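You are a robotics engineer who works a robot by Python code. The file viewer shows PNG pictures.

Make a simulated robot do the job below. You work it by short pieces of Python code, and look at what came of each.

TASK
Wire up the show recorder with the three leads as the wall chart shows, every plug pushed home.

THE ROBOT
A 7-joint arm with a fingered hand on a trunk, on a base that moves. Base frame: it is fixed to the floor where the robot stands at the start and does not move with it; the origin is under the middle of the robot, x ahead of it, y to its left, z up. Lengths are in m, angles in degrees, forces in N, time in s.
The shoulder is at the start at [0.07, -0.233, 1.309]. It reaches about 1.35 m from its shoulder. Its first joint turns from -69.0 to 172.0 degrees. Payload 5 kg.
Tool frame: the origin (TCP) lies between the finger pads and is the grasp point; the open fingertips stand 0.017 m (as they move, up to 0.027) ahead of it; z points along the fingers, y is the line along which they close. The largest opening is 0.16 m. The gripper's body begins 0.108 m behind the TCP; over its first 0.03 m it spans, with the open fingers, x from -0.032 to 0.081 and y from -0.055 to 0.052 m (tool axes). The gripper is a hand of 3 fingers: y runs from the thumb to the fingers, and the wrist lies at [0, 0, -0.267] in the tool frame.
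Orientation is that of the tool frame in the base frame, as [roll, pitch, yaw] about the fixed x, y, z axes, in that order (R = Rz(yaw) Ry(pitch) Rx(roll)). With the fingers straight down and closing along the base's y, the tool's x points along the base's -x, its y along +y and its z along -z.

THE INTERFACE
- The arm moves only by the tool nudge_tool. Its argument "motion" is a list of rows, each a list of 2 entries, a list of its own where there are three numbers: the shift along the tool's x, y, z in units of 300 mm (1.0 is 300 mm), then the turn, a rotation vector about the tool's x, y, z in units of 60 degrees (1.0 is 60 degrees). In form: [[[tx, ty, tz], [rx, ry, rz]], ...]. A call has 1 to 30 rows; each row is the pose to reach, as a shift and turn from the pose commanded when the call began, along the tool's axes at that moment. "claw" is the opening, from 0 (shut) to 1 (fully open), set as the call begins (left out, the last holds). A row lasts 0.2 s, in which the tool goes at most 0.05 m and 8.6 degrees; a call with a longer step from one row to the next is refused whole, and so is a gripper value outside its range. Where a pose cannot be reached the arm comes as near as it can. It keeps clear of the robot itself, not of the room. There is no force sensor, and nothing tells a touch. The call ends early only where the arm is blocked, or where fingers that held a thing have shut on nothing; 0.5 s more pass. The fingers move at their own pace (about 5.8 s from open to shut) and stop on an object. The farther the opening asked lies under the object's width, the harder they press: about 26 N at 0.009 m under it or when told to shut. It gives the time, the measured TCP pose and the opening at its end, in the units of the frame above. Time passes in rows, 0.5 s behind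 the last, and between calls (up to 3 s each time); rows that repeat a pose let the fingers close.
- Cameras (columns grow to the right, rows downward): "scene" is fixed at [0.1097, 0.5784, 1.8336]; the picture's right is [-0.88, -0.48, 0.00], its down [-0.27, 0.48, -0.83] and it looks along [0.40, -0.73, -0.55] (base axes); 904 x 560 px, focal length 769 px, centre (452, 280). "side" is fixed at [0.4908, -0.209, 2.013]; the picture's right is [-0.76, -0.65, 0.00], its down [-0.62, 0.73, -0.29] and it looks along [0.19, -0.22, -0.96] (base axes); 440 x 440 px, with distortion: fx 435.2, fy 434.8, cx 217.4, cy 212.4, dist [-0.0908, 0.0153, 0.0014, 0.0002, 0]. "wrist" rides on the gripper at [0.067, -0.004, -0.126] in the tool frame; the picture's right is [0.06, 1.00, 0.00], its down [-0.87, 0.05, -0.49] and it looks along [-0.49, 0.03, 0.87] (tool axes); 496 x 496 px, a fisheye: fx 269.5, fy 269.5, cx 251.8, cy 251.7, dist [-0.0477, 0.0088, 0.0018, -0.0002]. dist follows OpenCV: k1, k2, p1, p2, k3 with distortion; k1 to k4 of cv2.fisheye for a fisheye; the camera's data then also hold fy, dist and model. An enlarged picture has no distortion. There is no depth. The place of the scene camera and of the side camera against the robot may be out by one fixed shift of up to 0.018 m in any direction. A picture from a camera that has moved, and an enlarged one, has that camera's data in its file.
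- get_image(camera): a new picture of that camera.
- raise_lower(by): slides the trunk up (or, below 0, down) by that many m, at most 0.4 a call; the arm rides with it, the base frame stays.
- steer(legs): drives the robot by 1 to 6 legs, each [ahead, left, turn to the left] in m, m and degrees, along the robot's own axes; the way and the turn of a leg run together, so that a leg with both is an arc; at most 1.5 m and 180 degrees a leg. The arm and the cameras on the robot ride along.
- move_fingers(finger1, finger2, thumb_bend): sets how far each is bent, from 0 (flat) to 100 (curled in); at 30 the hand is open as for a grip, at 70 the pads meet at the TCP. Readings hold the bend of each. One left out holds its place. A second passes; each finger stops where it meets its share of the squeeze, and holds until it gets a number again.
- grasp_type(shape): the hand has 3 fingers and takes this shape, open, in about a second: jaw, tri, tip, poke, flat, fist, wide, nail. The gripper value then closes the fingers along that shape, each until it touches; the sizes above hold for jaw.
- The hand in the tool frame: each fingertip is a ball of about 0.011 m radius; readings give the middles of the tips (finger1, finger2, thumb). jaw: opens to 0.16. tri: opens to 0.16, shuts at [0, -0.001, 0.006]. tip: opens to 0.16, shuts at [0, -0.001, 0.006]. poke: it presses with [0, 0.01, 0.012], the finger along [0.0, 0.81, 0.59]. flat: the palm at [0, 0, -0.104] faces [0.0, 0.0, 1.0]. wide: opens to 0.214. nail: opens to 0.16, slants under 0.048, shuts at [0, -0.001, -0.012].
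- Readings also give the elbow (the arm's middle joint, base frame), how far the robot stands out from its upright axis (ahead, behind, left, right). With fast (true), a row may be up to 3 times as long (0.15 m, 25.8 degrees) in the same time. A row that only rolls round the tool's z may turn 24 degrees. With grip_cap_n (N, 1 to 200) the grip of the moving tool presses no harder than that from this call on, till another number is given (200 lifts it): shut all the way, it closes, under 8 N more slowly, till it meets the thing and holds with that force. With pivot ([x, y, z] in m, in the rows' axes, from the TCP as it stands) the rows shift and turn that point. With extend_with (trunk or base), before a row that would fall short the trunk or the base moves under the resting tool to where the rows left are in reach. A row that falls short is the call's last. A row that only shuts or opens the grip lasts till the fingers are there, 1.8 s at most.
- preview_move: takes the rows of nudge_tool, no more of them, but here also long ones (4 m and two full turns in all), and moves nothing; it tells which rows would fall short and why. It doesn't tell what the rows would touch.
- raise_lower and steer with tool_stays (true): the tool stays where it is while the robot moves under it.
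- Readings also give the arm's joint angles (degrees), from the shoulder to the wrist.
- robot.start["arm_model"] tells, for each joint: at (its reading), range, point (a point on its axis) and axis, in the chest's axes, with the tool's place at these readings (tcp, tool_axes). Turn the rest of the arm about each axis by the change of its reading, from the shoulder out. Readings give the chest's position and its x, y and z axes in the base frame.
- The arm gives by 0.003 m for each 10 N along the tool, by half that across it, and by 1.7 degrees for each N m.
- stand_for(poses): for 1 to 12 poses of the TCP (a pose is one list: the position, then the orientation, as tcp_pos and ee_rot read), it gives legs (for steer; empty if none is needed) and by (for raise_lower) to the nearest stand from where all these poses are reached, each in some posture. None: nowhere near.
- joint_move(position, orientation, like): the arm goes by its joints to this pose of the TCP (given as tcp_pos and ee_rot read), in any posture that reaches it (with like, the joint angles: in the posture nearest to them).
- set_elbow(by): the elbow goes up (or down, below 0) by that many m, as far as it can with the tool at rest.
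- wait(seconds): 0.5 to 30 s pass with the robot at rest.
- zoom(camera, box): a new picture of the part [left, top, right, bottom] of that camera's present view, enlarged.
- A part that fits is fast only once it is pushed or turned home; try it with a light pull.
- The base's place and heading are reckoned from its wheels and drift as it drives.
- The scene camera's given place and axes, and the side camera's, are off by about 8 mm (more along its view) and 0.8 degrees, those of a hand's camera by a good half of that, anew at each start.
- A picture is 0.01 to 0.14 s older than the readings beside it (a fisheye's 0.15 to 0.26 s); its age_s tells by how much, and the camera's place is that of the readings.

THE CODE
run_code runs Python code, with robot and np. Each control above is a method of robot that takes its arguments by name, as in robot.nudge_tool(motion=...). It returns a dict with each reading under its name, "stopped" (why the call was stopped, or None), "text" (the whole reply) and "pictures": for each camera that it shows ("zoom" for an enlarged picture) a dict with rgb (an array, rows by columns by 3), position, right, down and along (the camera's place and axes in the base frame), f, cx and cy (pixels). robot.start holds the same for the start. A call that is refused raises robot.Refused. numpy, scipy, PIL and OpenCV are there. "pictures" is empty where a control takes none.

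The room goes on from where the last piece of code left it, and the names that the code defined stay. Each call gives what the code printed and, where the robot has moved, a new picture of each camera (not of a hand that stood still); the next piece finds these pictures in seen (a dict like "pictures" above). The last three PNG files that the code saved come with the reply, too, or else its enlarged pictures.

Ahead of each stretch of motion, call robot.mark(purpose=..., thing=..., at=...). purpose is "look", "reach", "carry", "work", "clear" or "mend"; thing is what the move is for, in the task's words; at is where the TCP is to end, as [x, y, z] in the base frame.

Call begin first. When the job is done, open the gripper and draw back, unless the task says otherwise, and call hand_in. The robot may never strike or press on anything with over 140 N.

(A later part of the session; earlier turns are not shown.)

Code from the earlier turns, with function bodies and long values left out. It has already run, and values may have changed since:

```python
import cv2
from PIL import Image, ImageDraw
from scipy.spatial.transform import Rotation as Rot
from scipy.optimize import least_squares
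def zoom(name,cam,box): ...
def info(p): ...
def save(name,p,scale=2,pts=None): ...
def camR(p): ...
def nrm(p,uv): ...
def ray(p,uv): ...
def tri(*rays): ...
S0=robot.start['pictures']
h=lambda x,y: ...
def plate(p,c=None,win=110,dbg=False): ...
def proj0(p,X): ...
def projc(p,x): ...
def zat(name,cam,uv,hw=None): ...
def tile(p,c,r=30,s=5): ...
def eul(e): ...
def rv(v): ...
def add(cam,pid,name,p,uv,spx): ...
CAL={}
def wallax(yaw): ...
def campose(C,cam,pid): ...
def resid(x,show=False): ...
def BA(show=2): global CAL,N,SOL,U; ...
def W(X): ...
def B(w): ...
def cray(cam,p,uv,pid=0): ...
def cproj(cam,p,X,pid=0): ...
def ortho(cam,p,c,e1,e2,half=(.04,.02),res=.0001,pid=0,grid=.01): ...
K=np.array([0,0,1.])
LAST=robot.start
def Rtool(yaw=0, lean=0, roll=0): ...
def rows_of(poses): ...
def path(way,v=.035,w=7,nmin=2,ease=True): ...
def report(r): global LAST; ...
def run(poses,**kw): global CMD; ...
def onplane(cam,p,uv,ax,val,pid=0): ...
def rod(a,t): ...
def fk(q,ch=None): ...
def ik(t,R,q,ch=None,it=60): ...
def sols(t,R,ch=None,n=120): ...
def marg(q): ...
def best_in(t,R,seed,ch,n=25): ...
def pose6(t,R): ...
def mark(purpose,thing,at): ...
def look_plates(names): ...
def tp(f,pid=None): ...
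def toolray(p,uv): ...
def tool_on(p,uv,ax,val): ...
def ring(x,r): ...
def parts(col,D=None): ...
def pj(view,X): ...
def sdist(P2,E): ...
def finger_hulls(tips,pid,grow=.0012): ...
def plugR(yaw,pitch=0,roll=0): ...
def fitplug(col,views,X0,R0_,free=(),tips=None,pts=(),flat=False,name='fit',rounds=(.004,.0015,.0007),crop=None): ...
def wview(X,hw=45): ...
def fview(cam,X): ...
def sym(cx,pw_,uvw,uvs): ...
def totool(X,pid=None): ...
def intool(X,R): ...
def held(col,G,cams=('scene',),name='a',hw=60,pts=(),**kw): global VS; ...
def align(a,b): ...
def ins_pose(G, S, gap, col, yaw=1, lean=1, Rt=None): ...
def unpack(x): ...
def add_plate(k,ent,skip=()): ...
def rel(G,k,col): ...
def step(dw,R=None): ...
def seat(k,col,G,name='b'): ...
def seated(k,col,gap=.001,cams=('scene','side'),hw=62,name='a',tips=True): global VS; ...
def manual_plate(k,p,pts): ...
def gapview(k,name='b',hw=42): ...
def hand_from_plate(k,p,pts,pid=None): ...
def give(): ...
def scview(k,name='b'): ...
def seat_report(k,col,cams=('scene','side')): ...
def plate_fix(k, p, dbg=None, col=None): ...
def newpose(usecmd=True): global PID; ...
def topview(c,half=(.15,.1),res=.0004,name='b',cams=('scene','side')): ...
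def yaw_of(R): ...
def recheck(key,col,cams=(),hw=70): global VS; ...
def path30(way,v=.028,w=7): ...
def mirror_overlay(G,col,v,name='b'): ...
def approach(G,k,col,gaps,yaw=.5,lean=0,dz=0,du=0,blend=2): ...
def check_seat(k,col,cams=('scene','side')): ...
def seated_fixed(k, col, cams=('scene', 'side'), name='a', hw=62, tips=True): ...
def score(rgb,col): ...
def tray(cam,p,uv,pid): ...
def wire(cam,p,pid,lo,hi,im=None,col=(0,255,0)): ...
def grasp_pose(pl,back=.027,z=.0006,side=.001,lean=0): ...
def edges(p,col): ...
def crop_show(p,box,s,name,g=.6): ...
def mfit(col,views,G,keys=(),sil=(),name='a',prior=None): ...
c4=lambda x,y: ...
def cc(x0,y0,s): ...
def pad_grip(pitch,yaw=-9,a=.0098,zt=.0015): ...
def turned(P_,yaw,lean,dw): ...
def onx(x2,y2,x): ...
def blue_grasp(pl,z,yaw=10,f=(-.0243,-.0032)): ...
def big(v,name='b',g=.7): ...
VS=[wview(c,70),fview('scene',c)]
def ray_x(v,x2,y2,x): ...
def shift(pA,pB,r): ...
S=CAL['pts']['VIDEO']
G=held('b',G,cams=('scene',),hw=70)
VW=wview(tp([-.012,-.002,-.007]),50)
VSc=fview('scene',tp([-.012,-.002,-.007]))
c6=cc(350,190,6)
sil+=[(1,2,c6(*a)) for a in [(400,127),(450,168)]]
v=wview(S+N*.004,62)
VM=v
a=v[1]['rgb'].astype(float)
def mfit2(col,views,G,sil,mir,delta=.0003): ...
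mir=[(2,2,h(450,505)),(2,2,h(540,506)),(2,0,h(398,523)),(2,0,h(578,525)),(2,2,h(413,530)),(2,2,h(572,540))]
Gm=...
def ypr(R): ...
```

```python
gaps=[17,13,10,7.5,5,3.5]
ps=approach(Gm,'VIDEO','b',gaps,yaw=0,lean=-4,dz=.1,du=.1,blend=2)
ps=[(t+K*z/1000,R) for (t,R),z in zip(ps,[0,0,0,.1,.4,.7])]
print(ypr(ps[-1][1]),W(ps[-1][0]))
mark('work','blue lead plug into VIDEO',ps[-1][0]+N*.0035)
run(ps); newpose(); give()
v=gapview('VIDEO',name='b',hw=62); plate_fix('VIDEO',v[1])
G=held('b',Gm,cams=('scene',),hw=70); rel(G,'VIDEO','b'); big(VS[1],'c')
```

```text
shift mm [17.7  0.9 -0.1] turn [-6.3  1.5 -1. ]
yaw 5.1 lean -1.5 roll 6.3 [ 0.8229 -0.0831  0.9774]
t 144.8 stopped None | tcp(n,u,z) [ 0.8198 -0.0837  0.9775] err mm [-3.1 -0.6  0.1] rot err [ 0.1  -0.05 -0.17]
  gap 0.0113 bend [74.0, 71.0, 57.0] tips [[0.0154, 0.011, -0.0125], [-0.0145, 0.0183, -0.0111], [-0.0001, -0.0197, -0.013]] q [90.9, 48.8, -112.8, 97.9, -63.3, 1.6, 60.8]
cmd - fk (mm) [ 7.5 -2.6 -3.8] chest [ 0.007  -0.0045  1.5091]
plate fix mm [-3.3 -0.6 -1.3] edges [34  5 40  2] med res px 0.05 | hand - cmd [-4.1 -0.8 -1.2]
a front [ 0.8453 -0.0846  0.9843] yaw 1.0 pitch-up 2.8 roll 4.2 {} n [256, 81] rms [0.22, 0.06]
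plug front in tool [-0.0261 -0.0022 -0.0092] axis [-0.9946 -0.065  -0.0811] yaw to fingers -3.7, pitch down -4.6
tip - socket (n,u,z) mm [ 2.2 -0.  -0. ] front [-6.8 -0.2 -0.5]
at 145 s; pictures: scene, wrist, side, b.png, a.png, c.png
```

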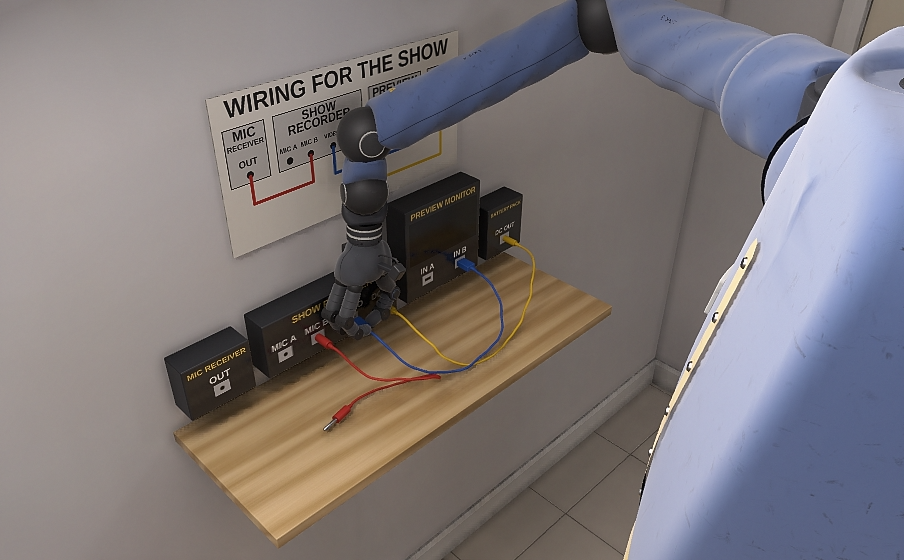

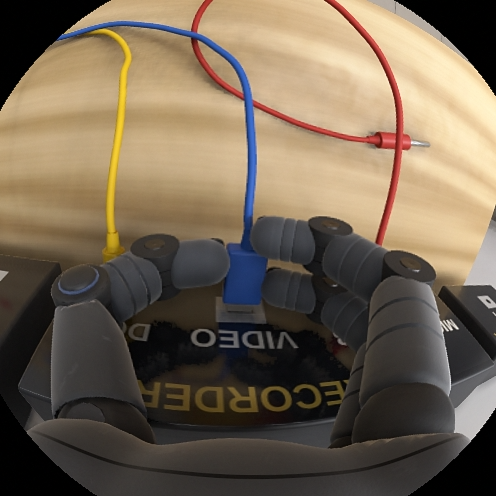

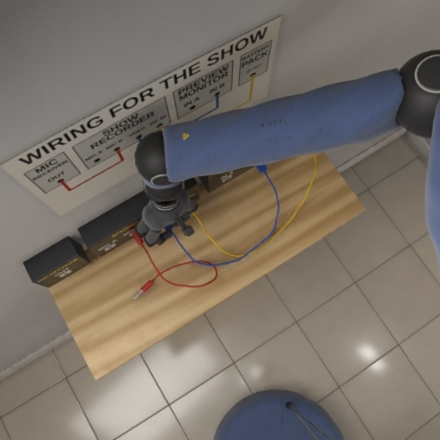

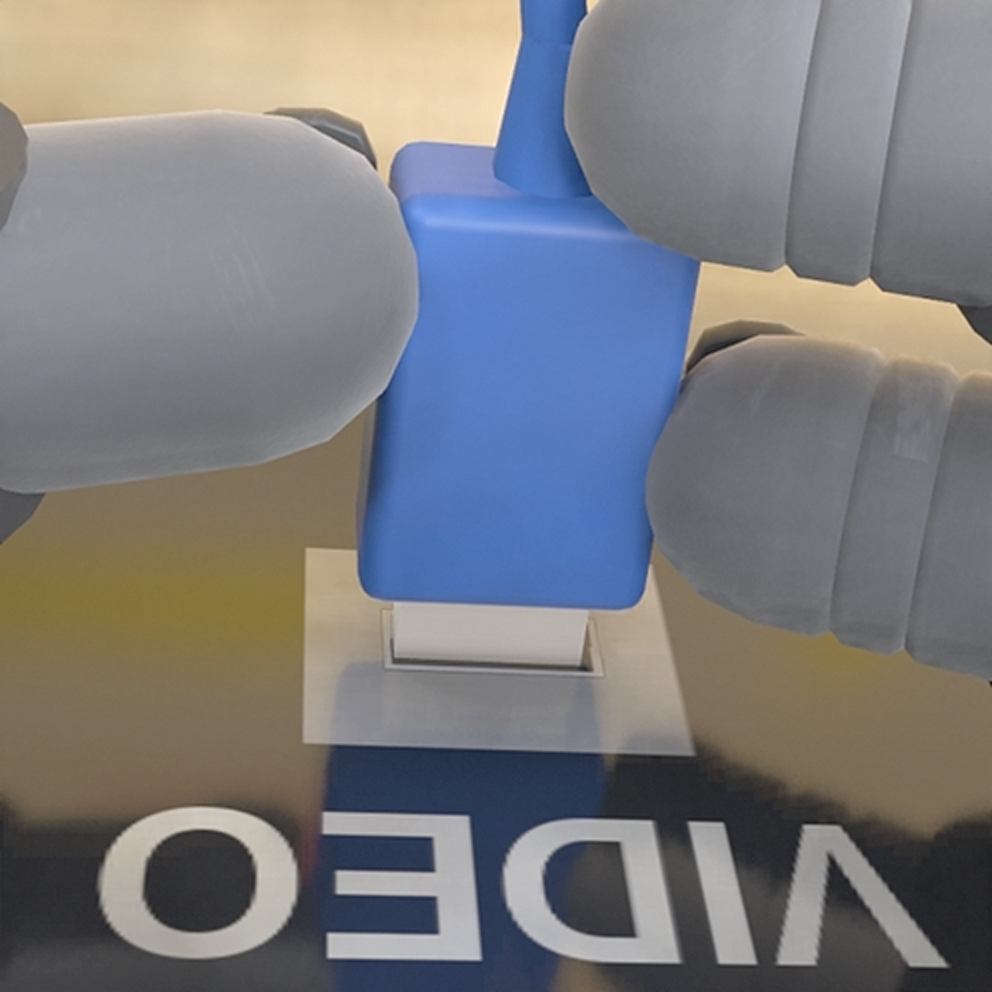

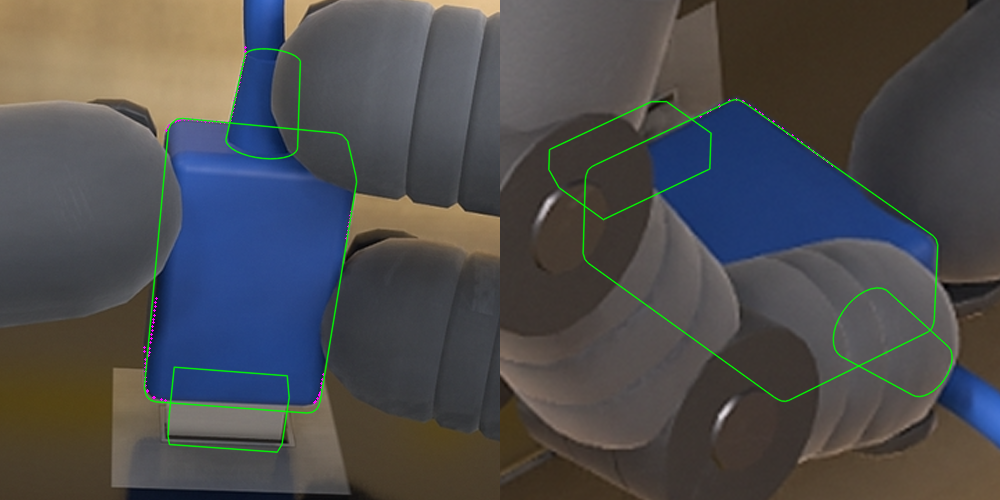

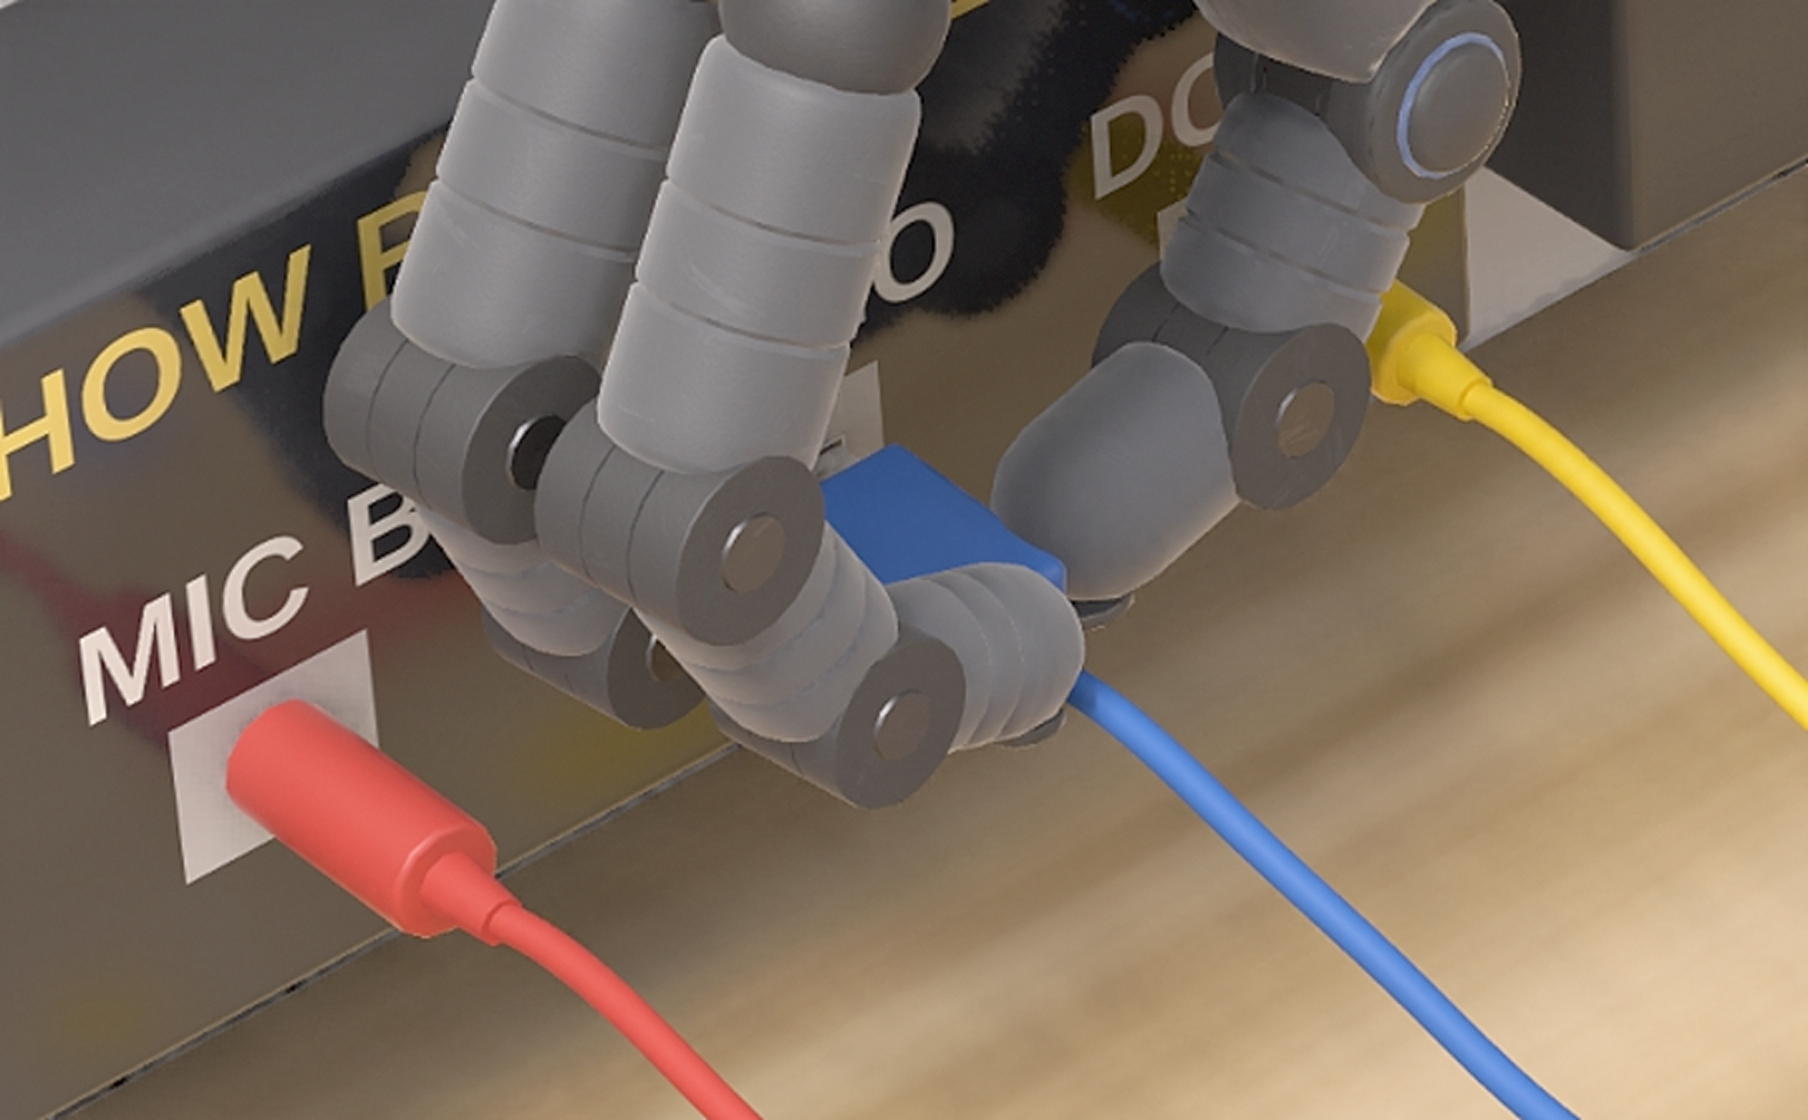

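```python
VW2=wview(tp([-.012,-.002,-.007]),50)
A=(255*(VW[1]['rgb']/255.)**.6).astype(np.uint8); Bq=(255*(VW2[1]['rgb']/255.)**.6).astype(np.uint8)
Image.fromarray(cv2.resize(np.hstack([A,Bq]),None,fx=2,fy=2,interpolation=cv2.INTER_CUBIC)).save('a.png')
v=gapview('VIDEO',name='b',hw=62); VP=v
v2=wview(S-N*.003,30); big(v2,'c',.7)
print(LAST['text'])
```

```text
time: 144.8
tcp_pos: [0.7569, -0.3258, 0.9775]
ee_rot: [173.8, -1.4, 167.8]
finger_gap: 0.0113
shape: nail
bend: [74.0, 71.0, 57.0]
fingertips: [[0.0154, 0.011, -0.0125], [-0.0145, 0.0183, -0.0111], [-0.0001, -0.0197, -0.013]]
joint angles: [90.9, 48.8, -112.8, 97.9, -63.3, 1.6, 60.8]
elbow: [0.4666, -0.6338, 1.4997]
joints allow a turn about the tool's z of: [110.0, -240.0]
trunk travel left (down, up): [-0.898, 0.042]
robot x, y, heading: [-0.0028, -0.0012, 0.1]
stands out: [0.824, 0.28, 0.28, 0.736]
chest position: [0.0053, -0.0064, 1.5091]
chest axes: [[1.0, -0.0001, -0.0039], [0.0001, 1.0, 0.0045], [0.0039, -0.0045, 1.0]]
at 145 s; pictures: a.png, b.png, c.png
```

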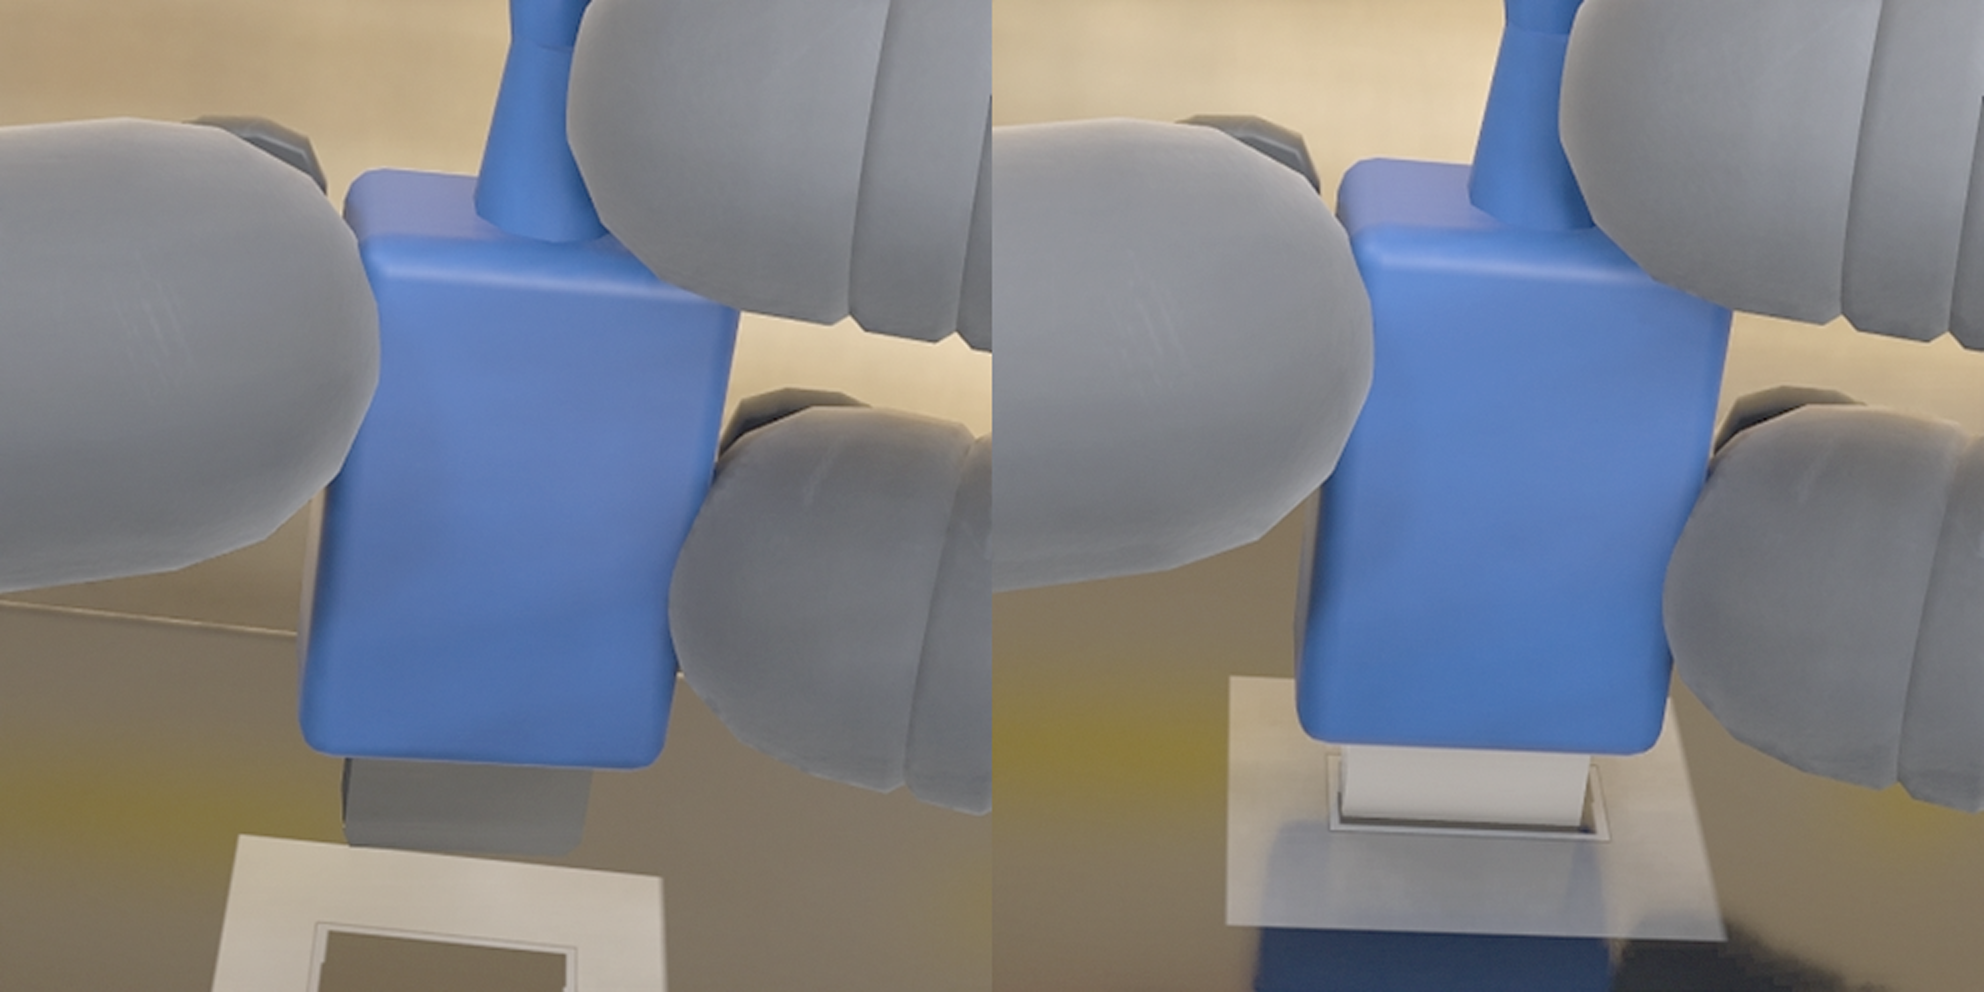

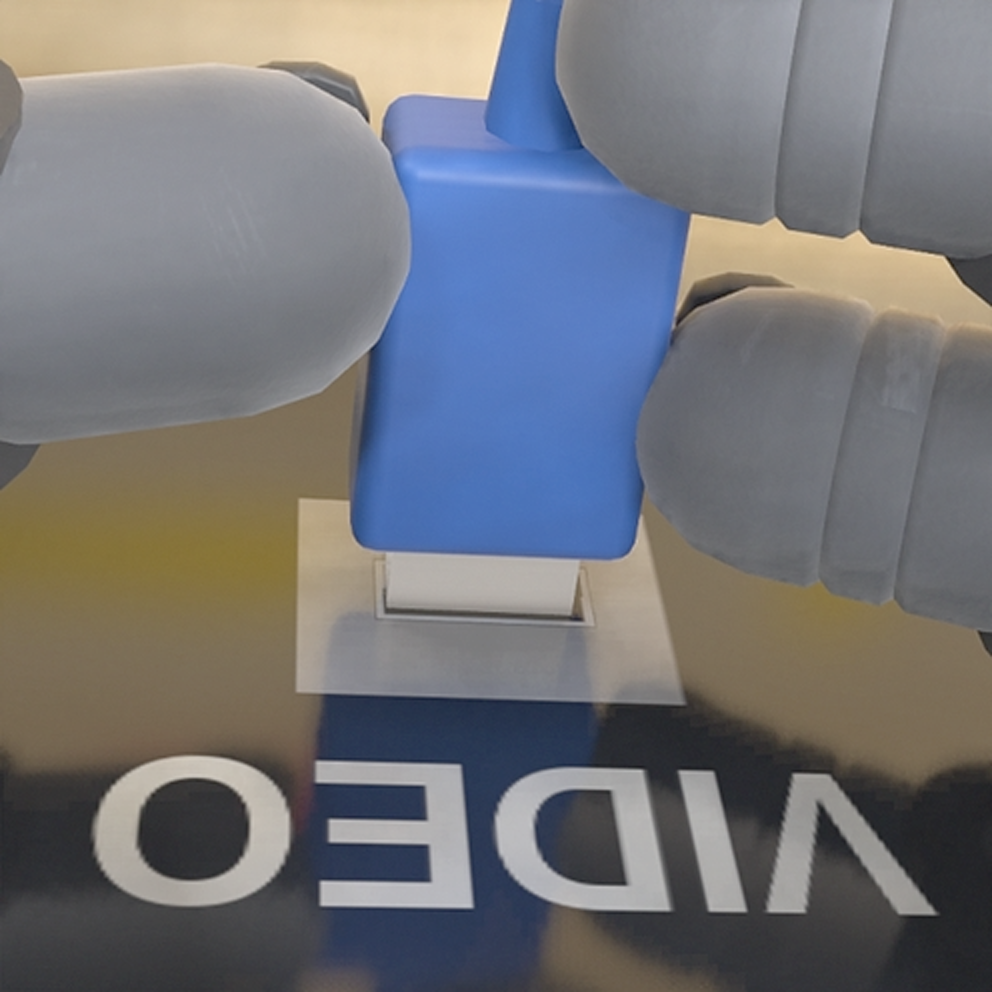

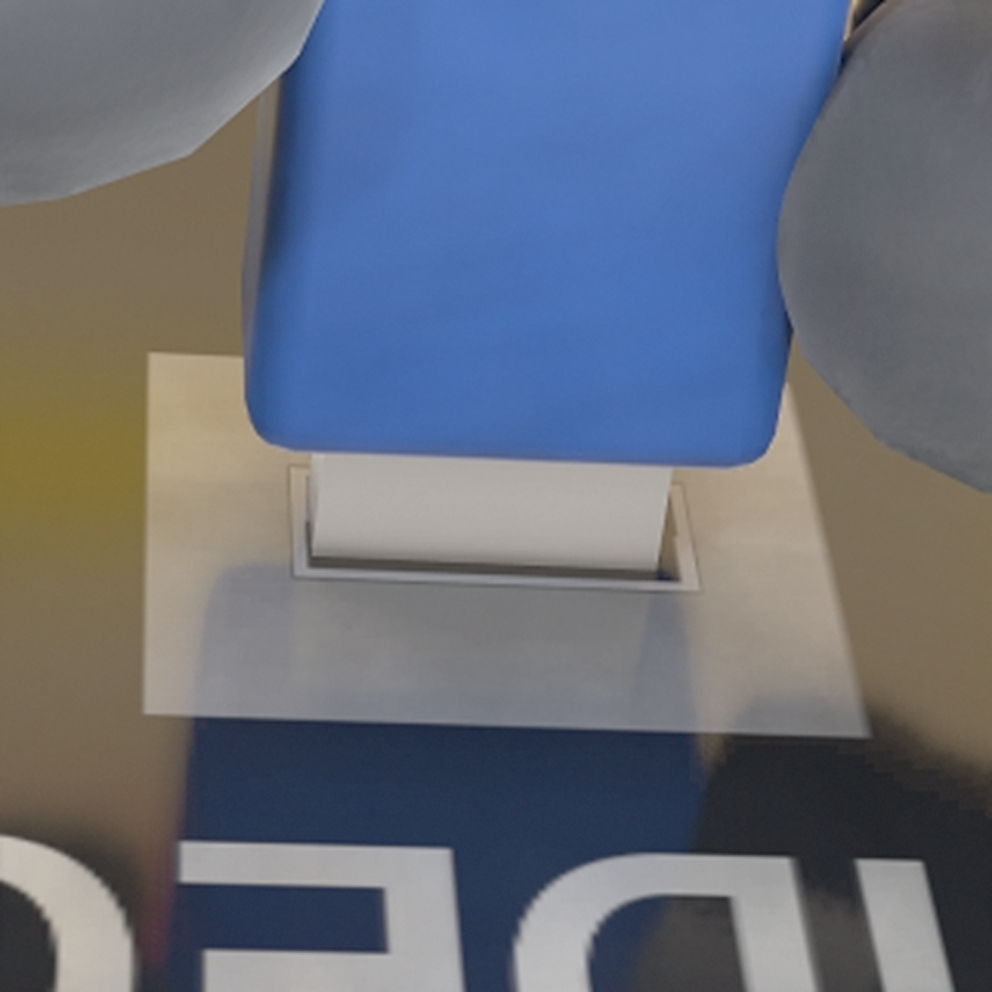

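```python
run([step([0,.5,.7]),step([1,.8,1.2])]); newpose(); give()
v=gapview('VIDEO',name='b',hw=62); plate_fix('VIDEO',v[1])
VW3=wview(tp([-.012,-.002,-.007]),50)
def pair(a,b,name='a'): Image.fromarray(cv2.resize(np.hstack([(255*(x[1]['rgb']/255.)**.6).astype(np.uint8) for x in (a,b)]),None,fx=2,fy=2,interpolation=cv2.INTER_CUBIC)).save(name+'.png')
pair(VW2,VW3); v2=wview(S-N*.003,30); big(v2,'c',.7)
```

```text
t 145.2 stopped None | tcp(n,u,z) [ 0.8218 -0.0849  0.9776] err mm [-2.1 -2.6 -1. ] rot err [ 0.1  -0.05 -0.17]
  gap 0.0112 bend [74.0, 71.0, 57.0] tips [[0.0154, 0.011, -0.0125], [-0.0145, 0.0183, -0.0111], [-0.0001, -0.0197, -0.013]] q [90.9, 48.7, -112.7, 97.8, -63.4, 1.6, 60.8]
cmd - fk (mm) [ 7.5 -2.7 -3.3] chest [ 0.0073 -0.0045  1.509 ]
plate fix mm [-2.7 -0.8 -2. ] edges [28  5 40  2] med res px 0.02 | hand - cmd [-3.2 -1.5 -2.3]
at 145 s; pictures: scene, wrist, side, b.png, a.png, c.png
```

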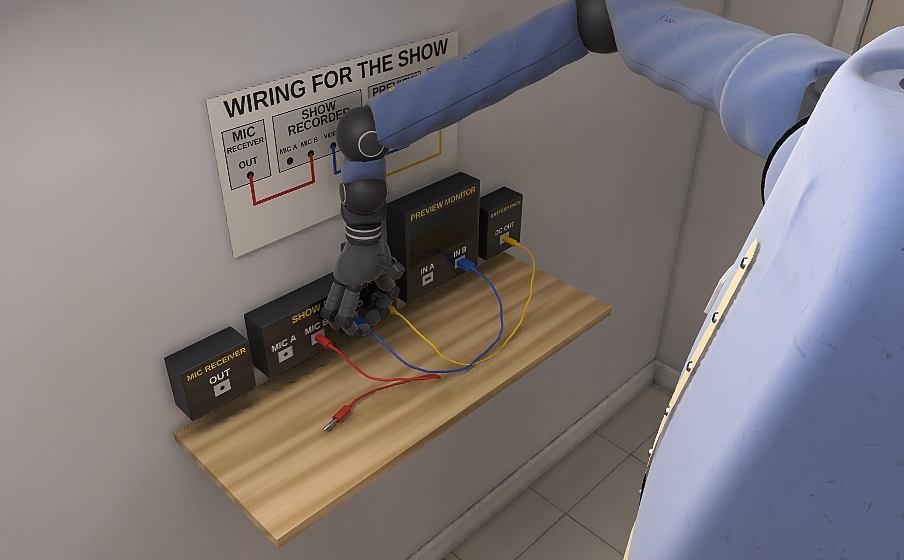

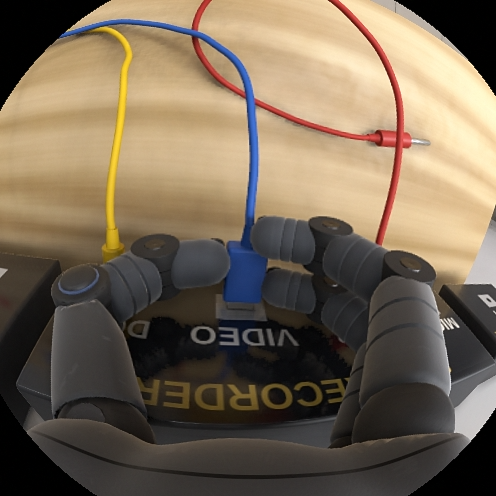

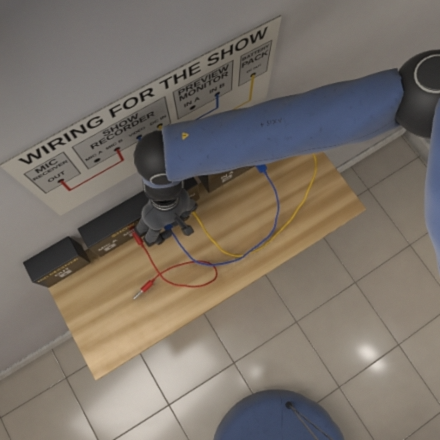

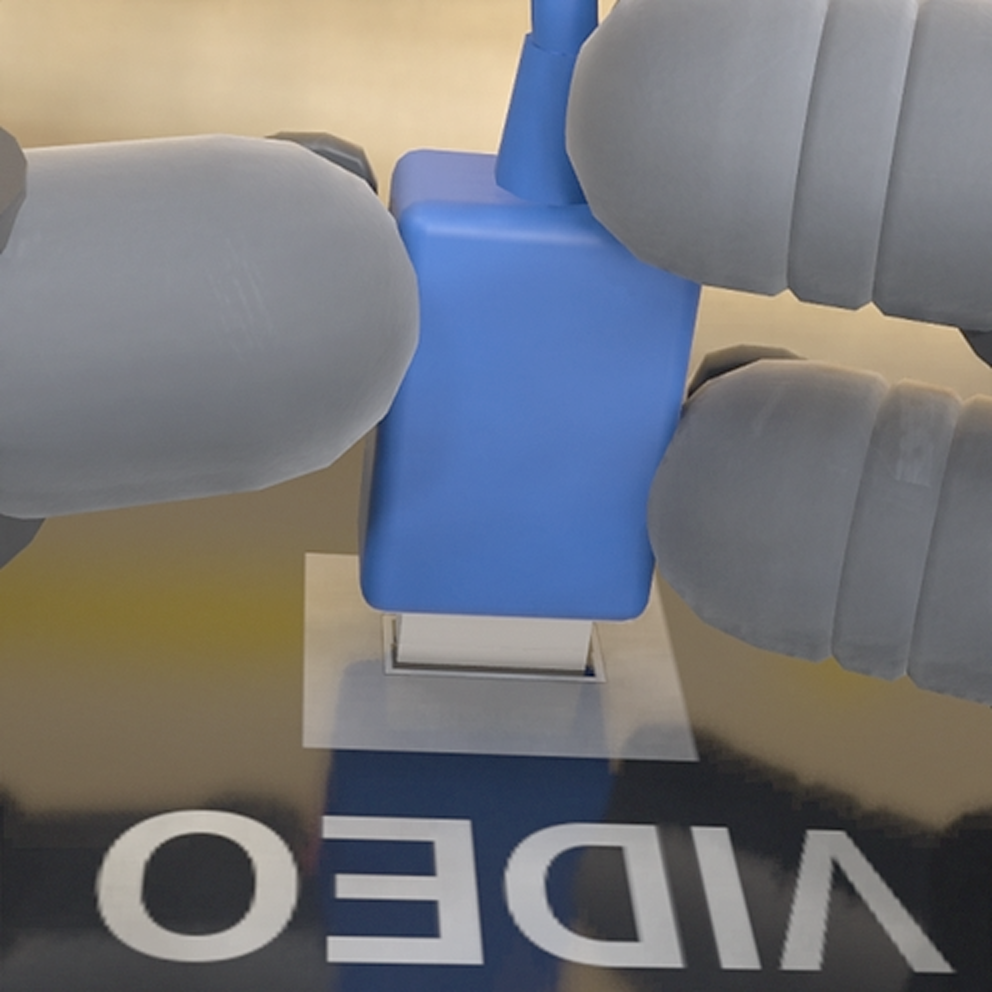

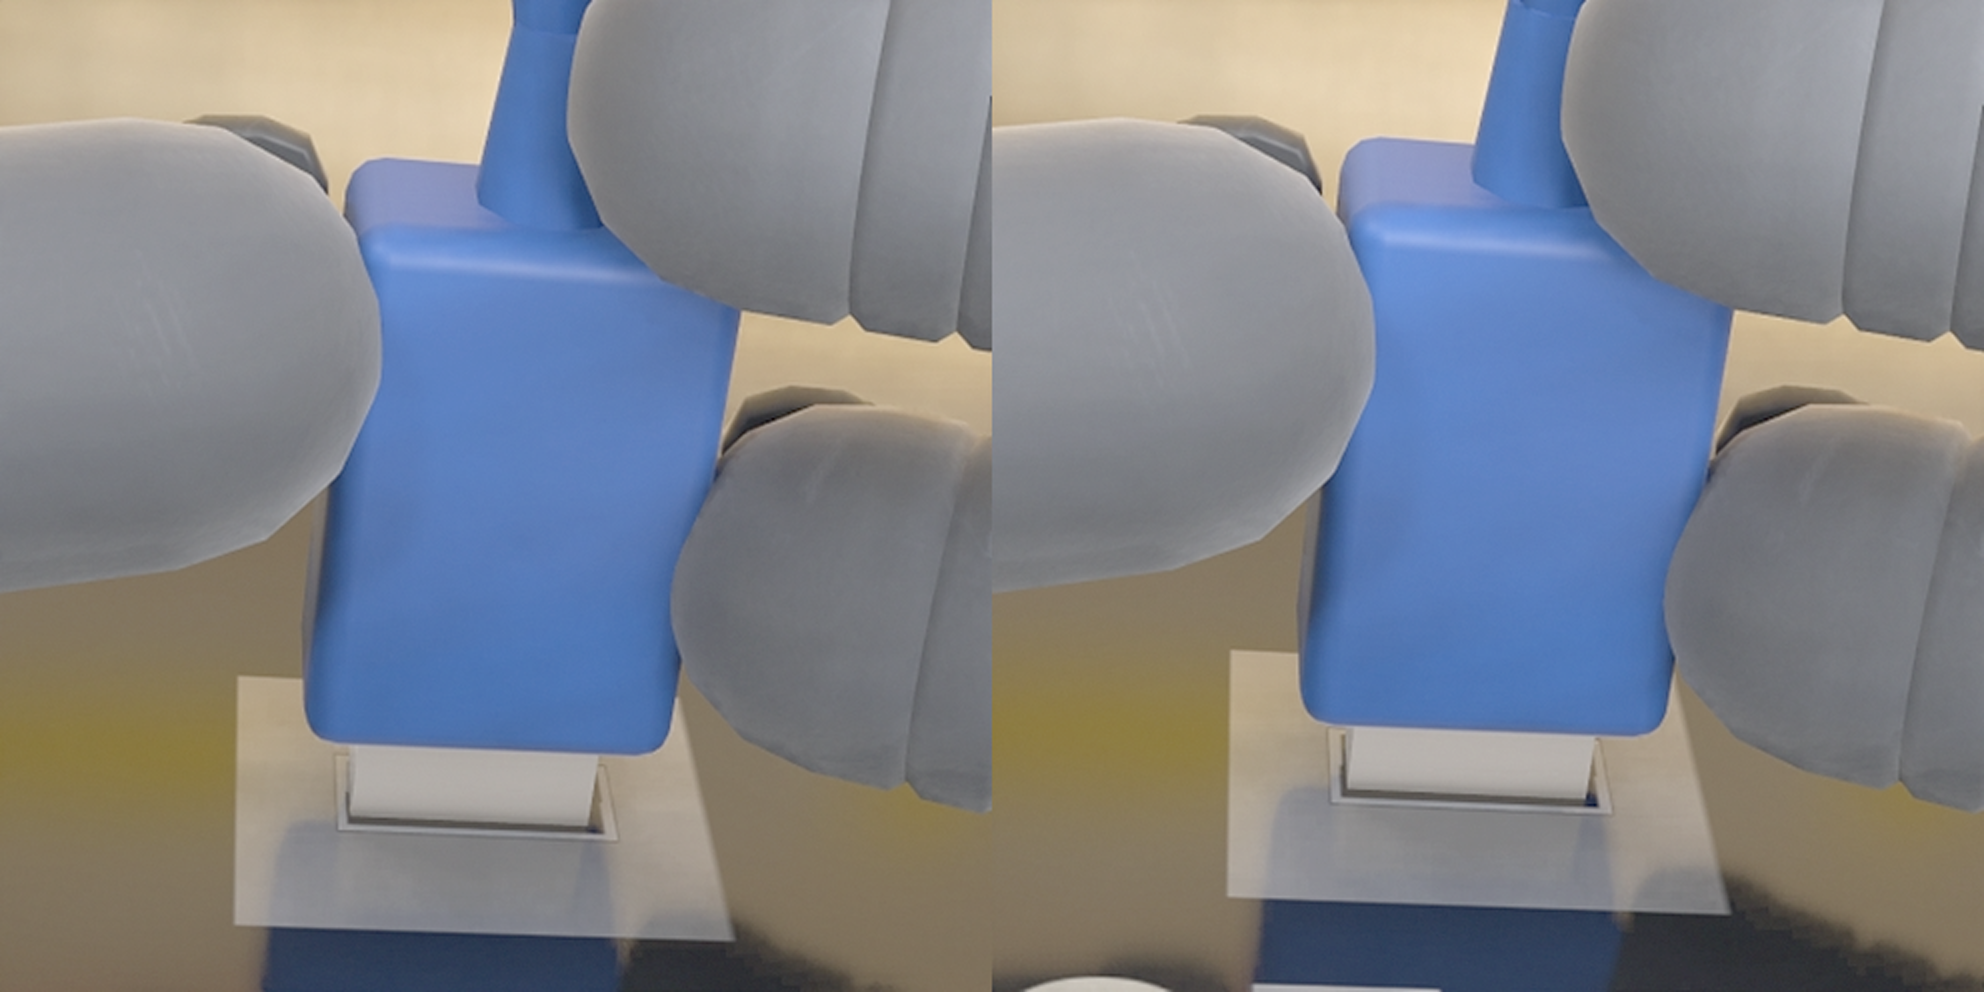

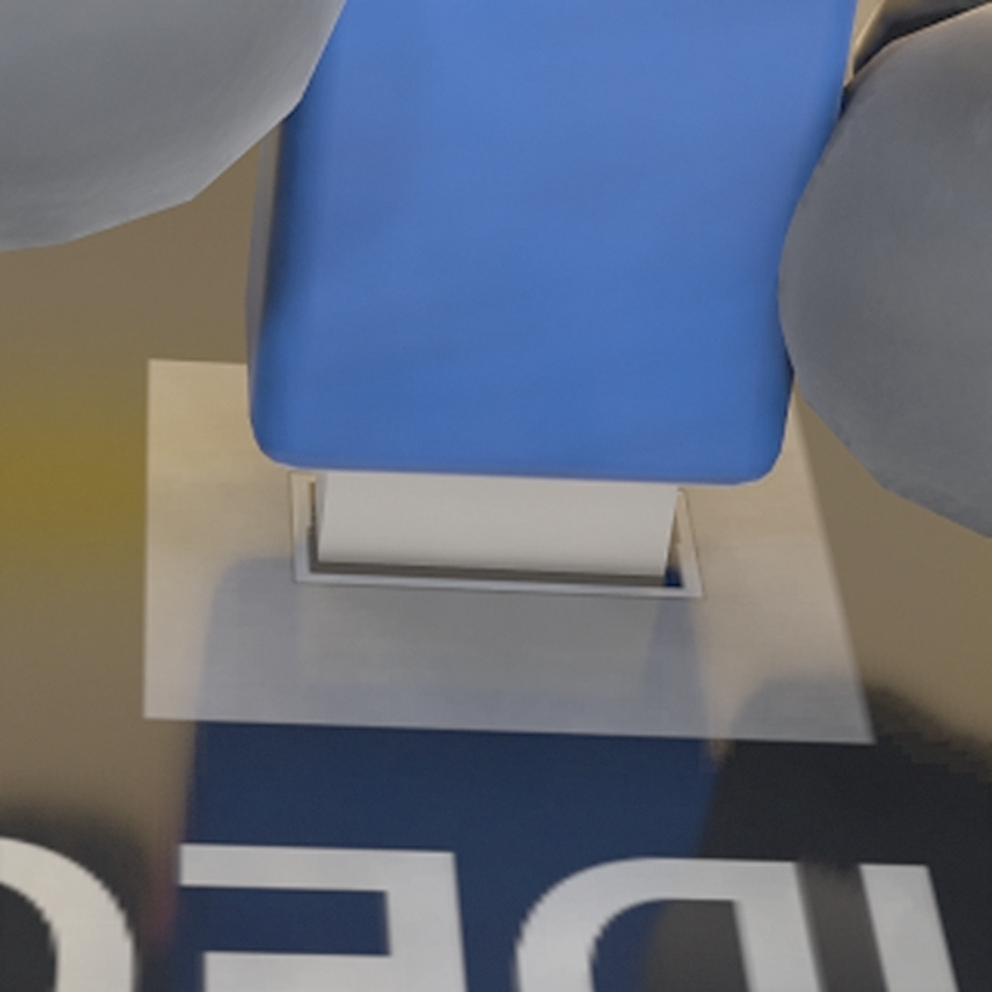

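```python
run([step([-1,-.4,-.8]),step([-1,-.4,-.8]),step([0,-.4,-.8]),step([2.5,-.3,-.5]),step([5,-.2,-.2])],grip_cap_n=22); newpose(); give()
v=gapview('VIDEO',name='b',hw=62); plate_fix('VIDEO',v[1])
VW4=wview(tp([-.012,-.002,-.007]),50)
pair(VW3,VW4); big(fview('scene',S-N*.02),'c')
```

```text
t 146.6 stopped None | tcp(n,u,z) [ 0.8252 -0.0835  0.9773] err mm [-3.7 -1.  -1.1] rot err [ 0.3  -0.06 -0.07]
  gap 0.0092 bend [74.0, 71.0, 57.0] tips [[0.0154, 0.011, -0.0125], [-0.0145, 0.0183, -0.0111], [0.0, -0.0182, -0.0129]] q [90.8, 48.4, -112.7, 97.0, -63.5, 1.9, 60.4]
cmd - fk (mm) [ 8.3 -2.5 -2.2] chest [ 0.0063 -0.005   1.5092]
plate fix mm [-4.8 -1.1  0. ] edges [17  0 38  0] med res px 0.07 | hand - cmd [-5.8 -1.3 -0.3]
at 147 s; pictures: scene, wrist, side, b.png, a.png, c.png
```

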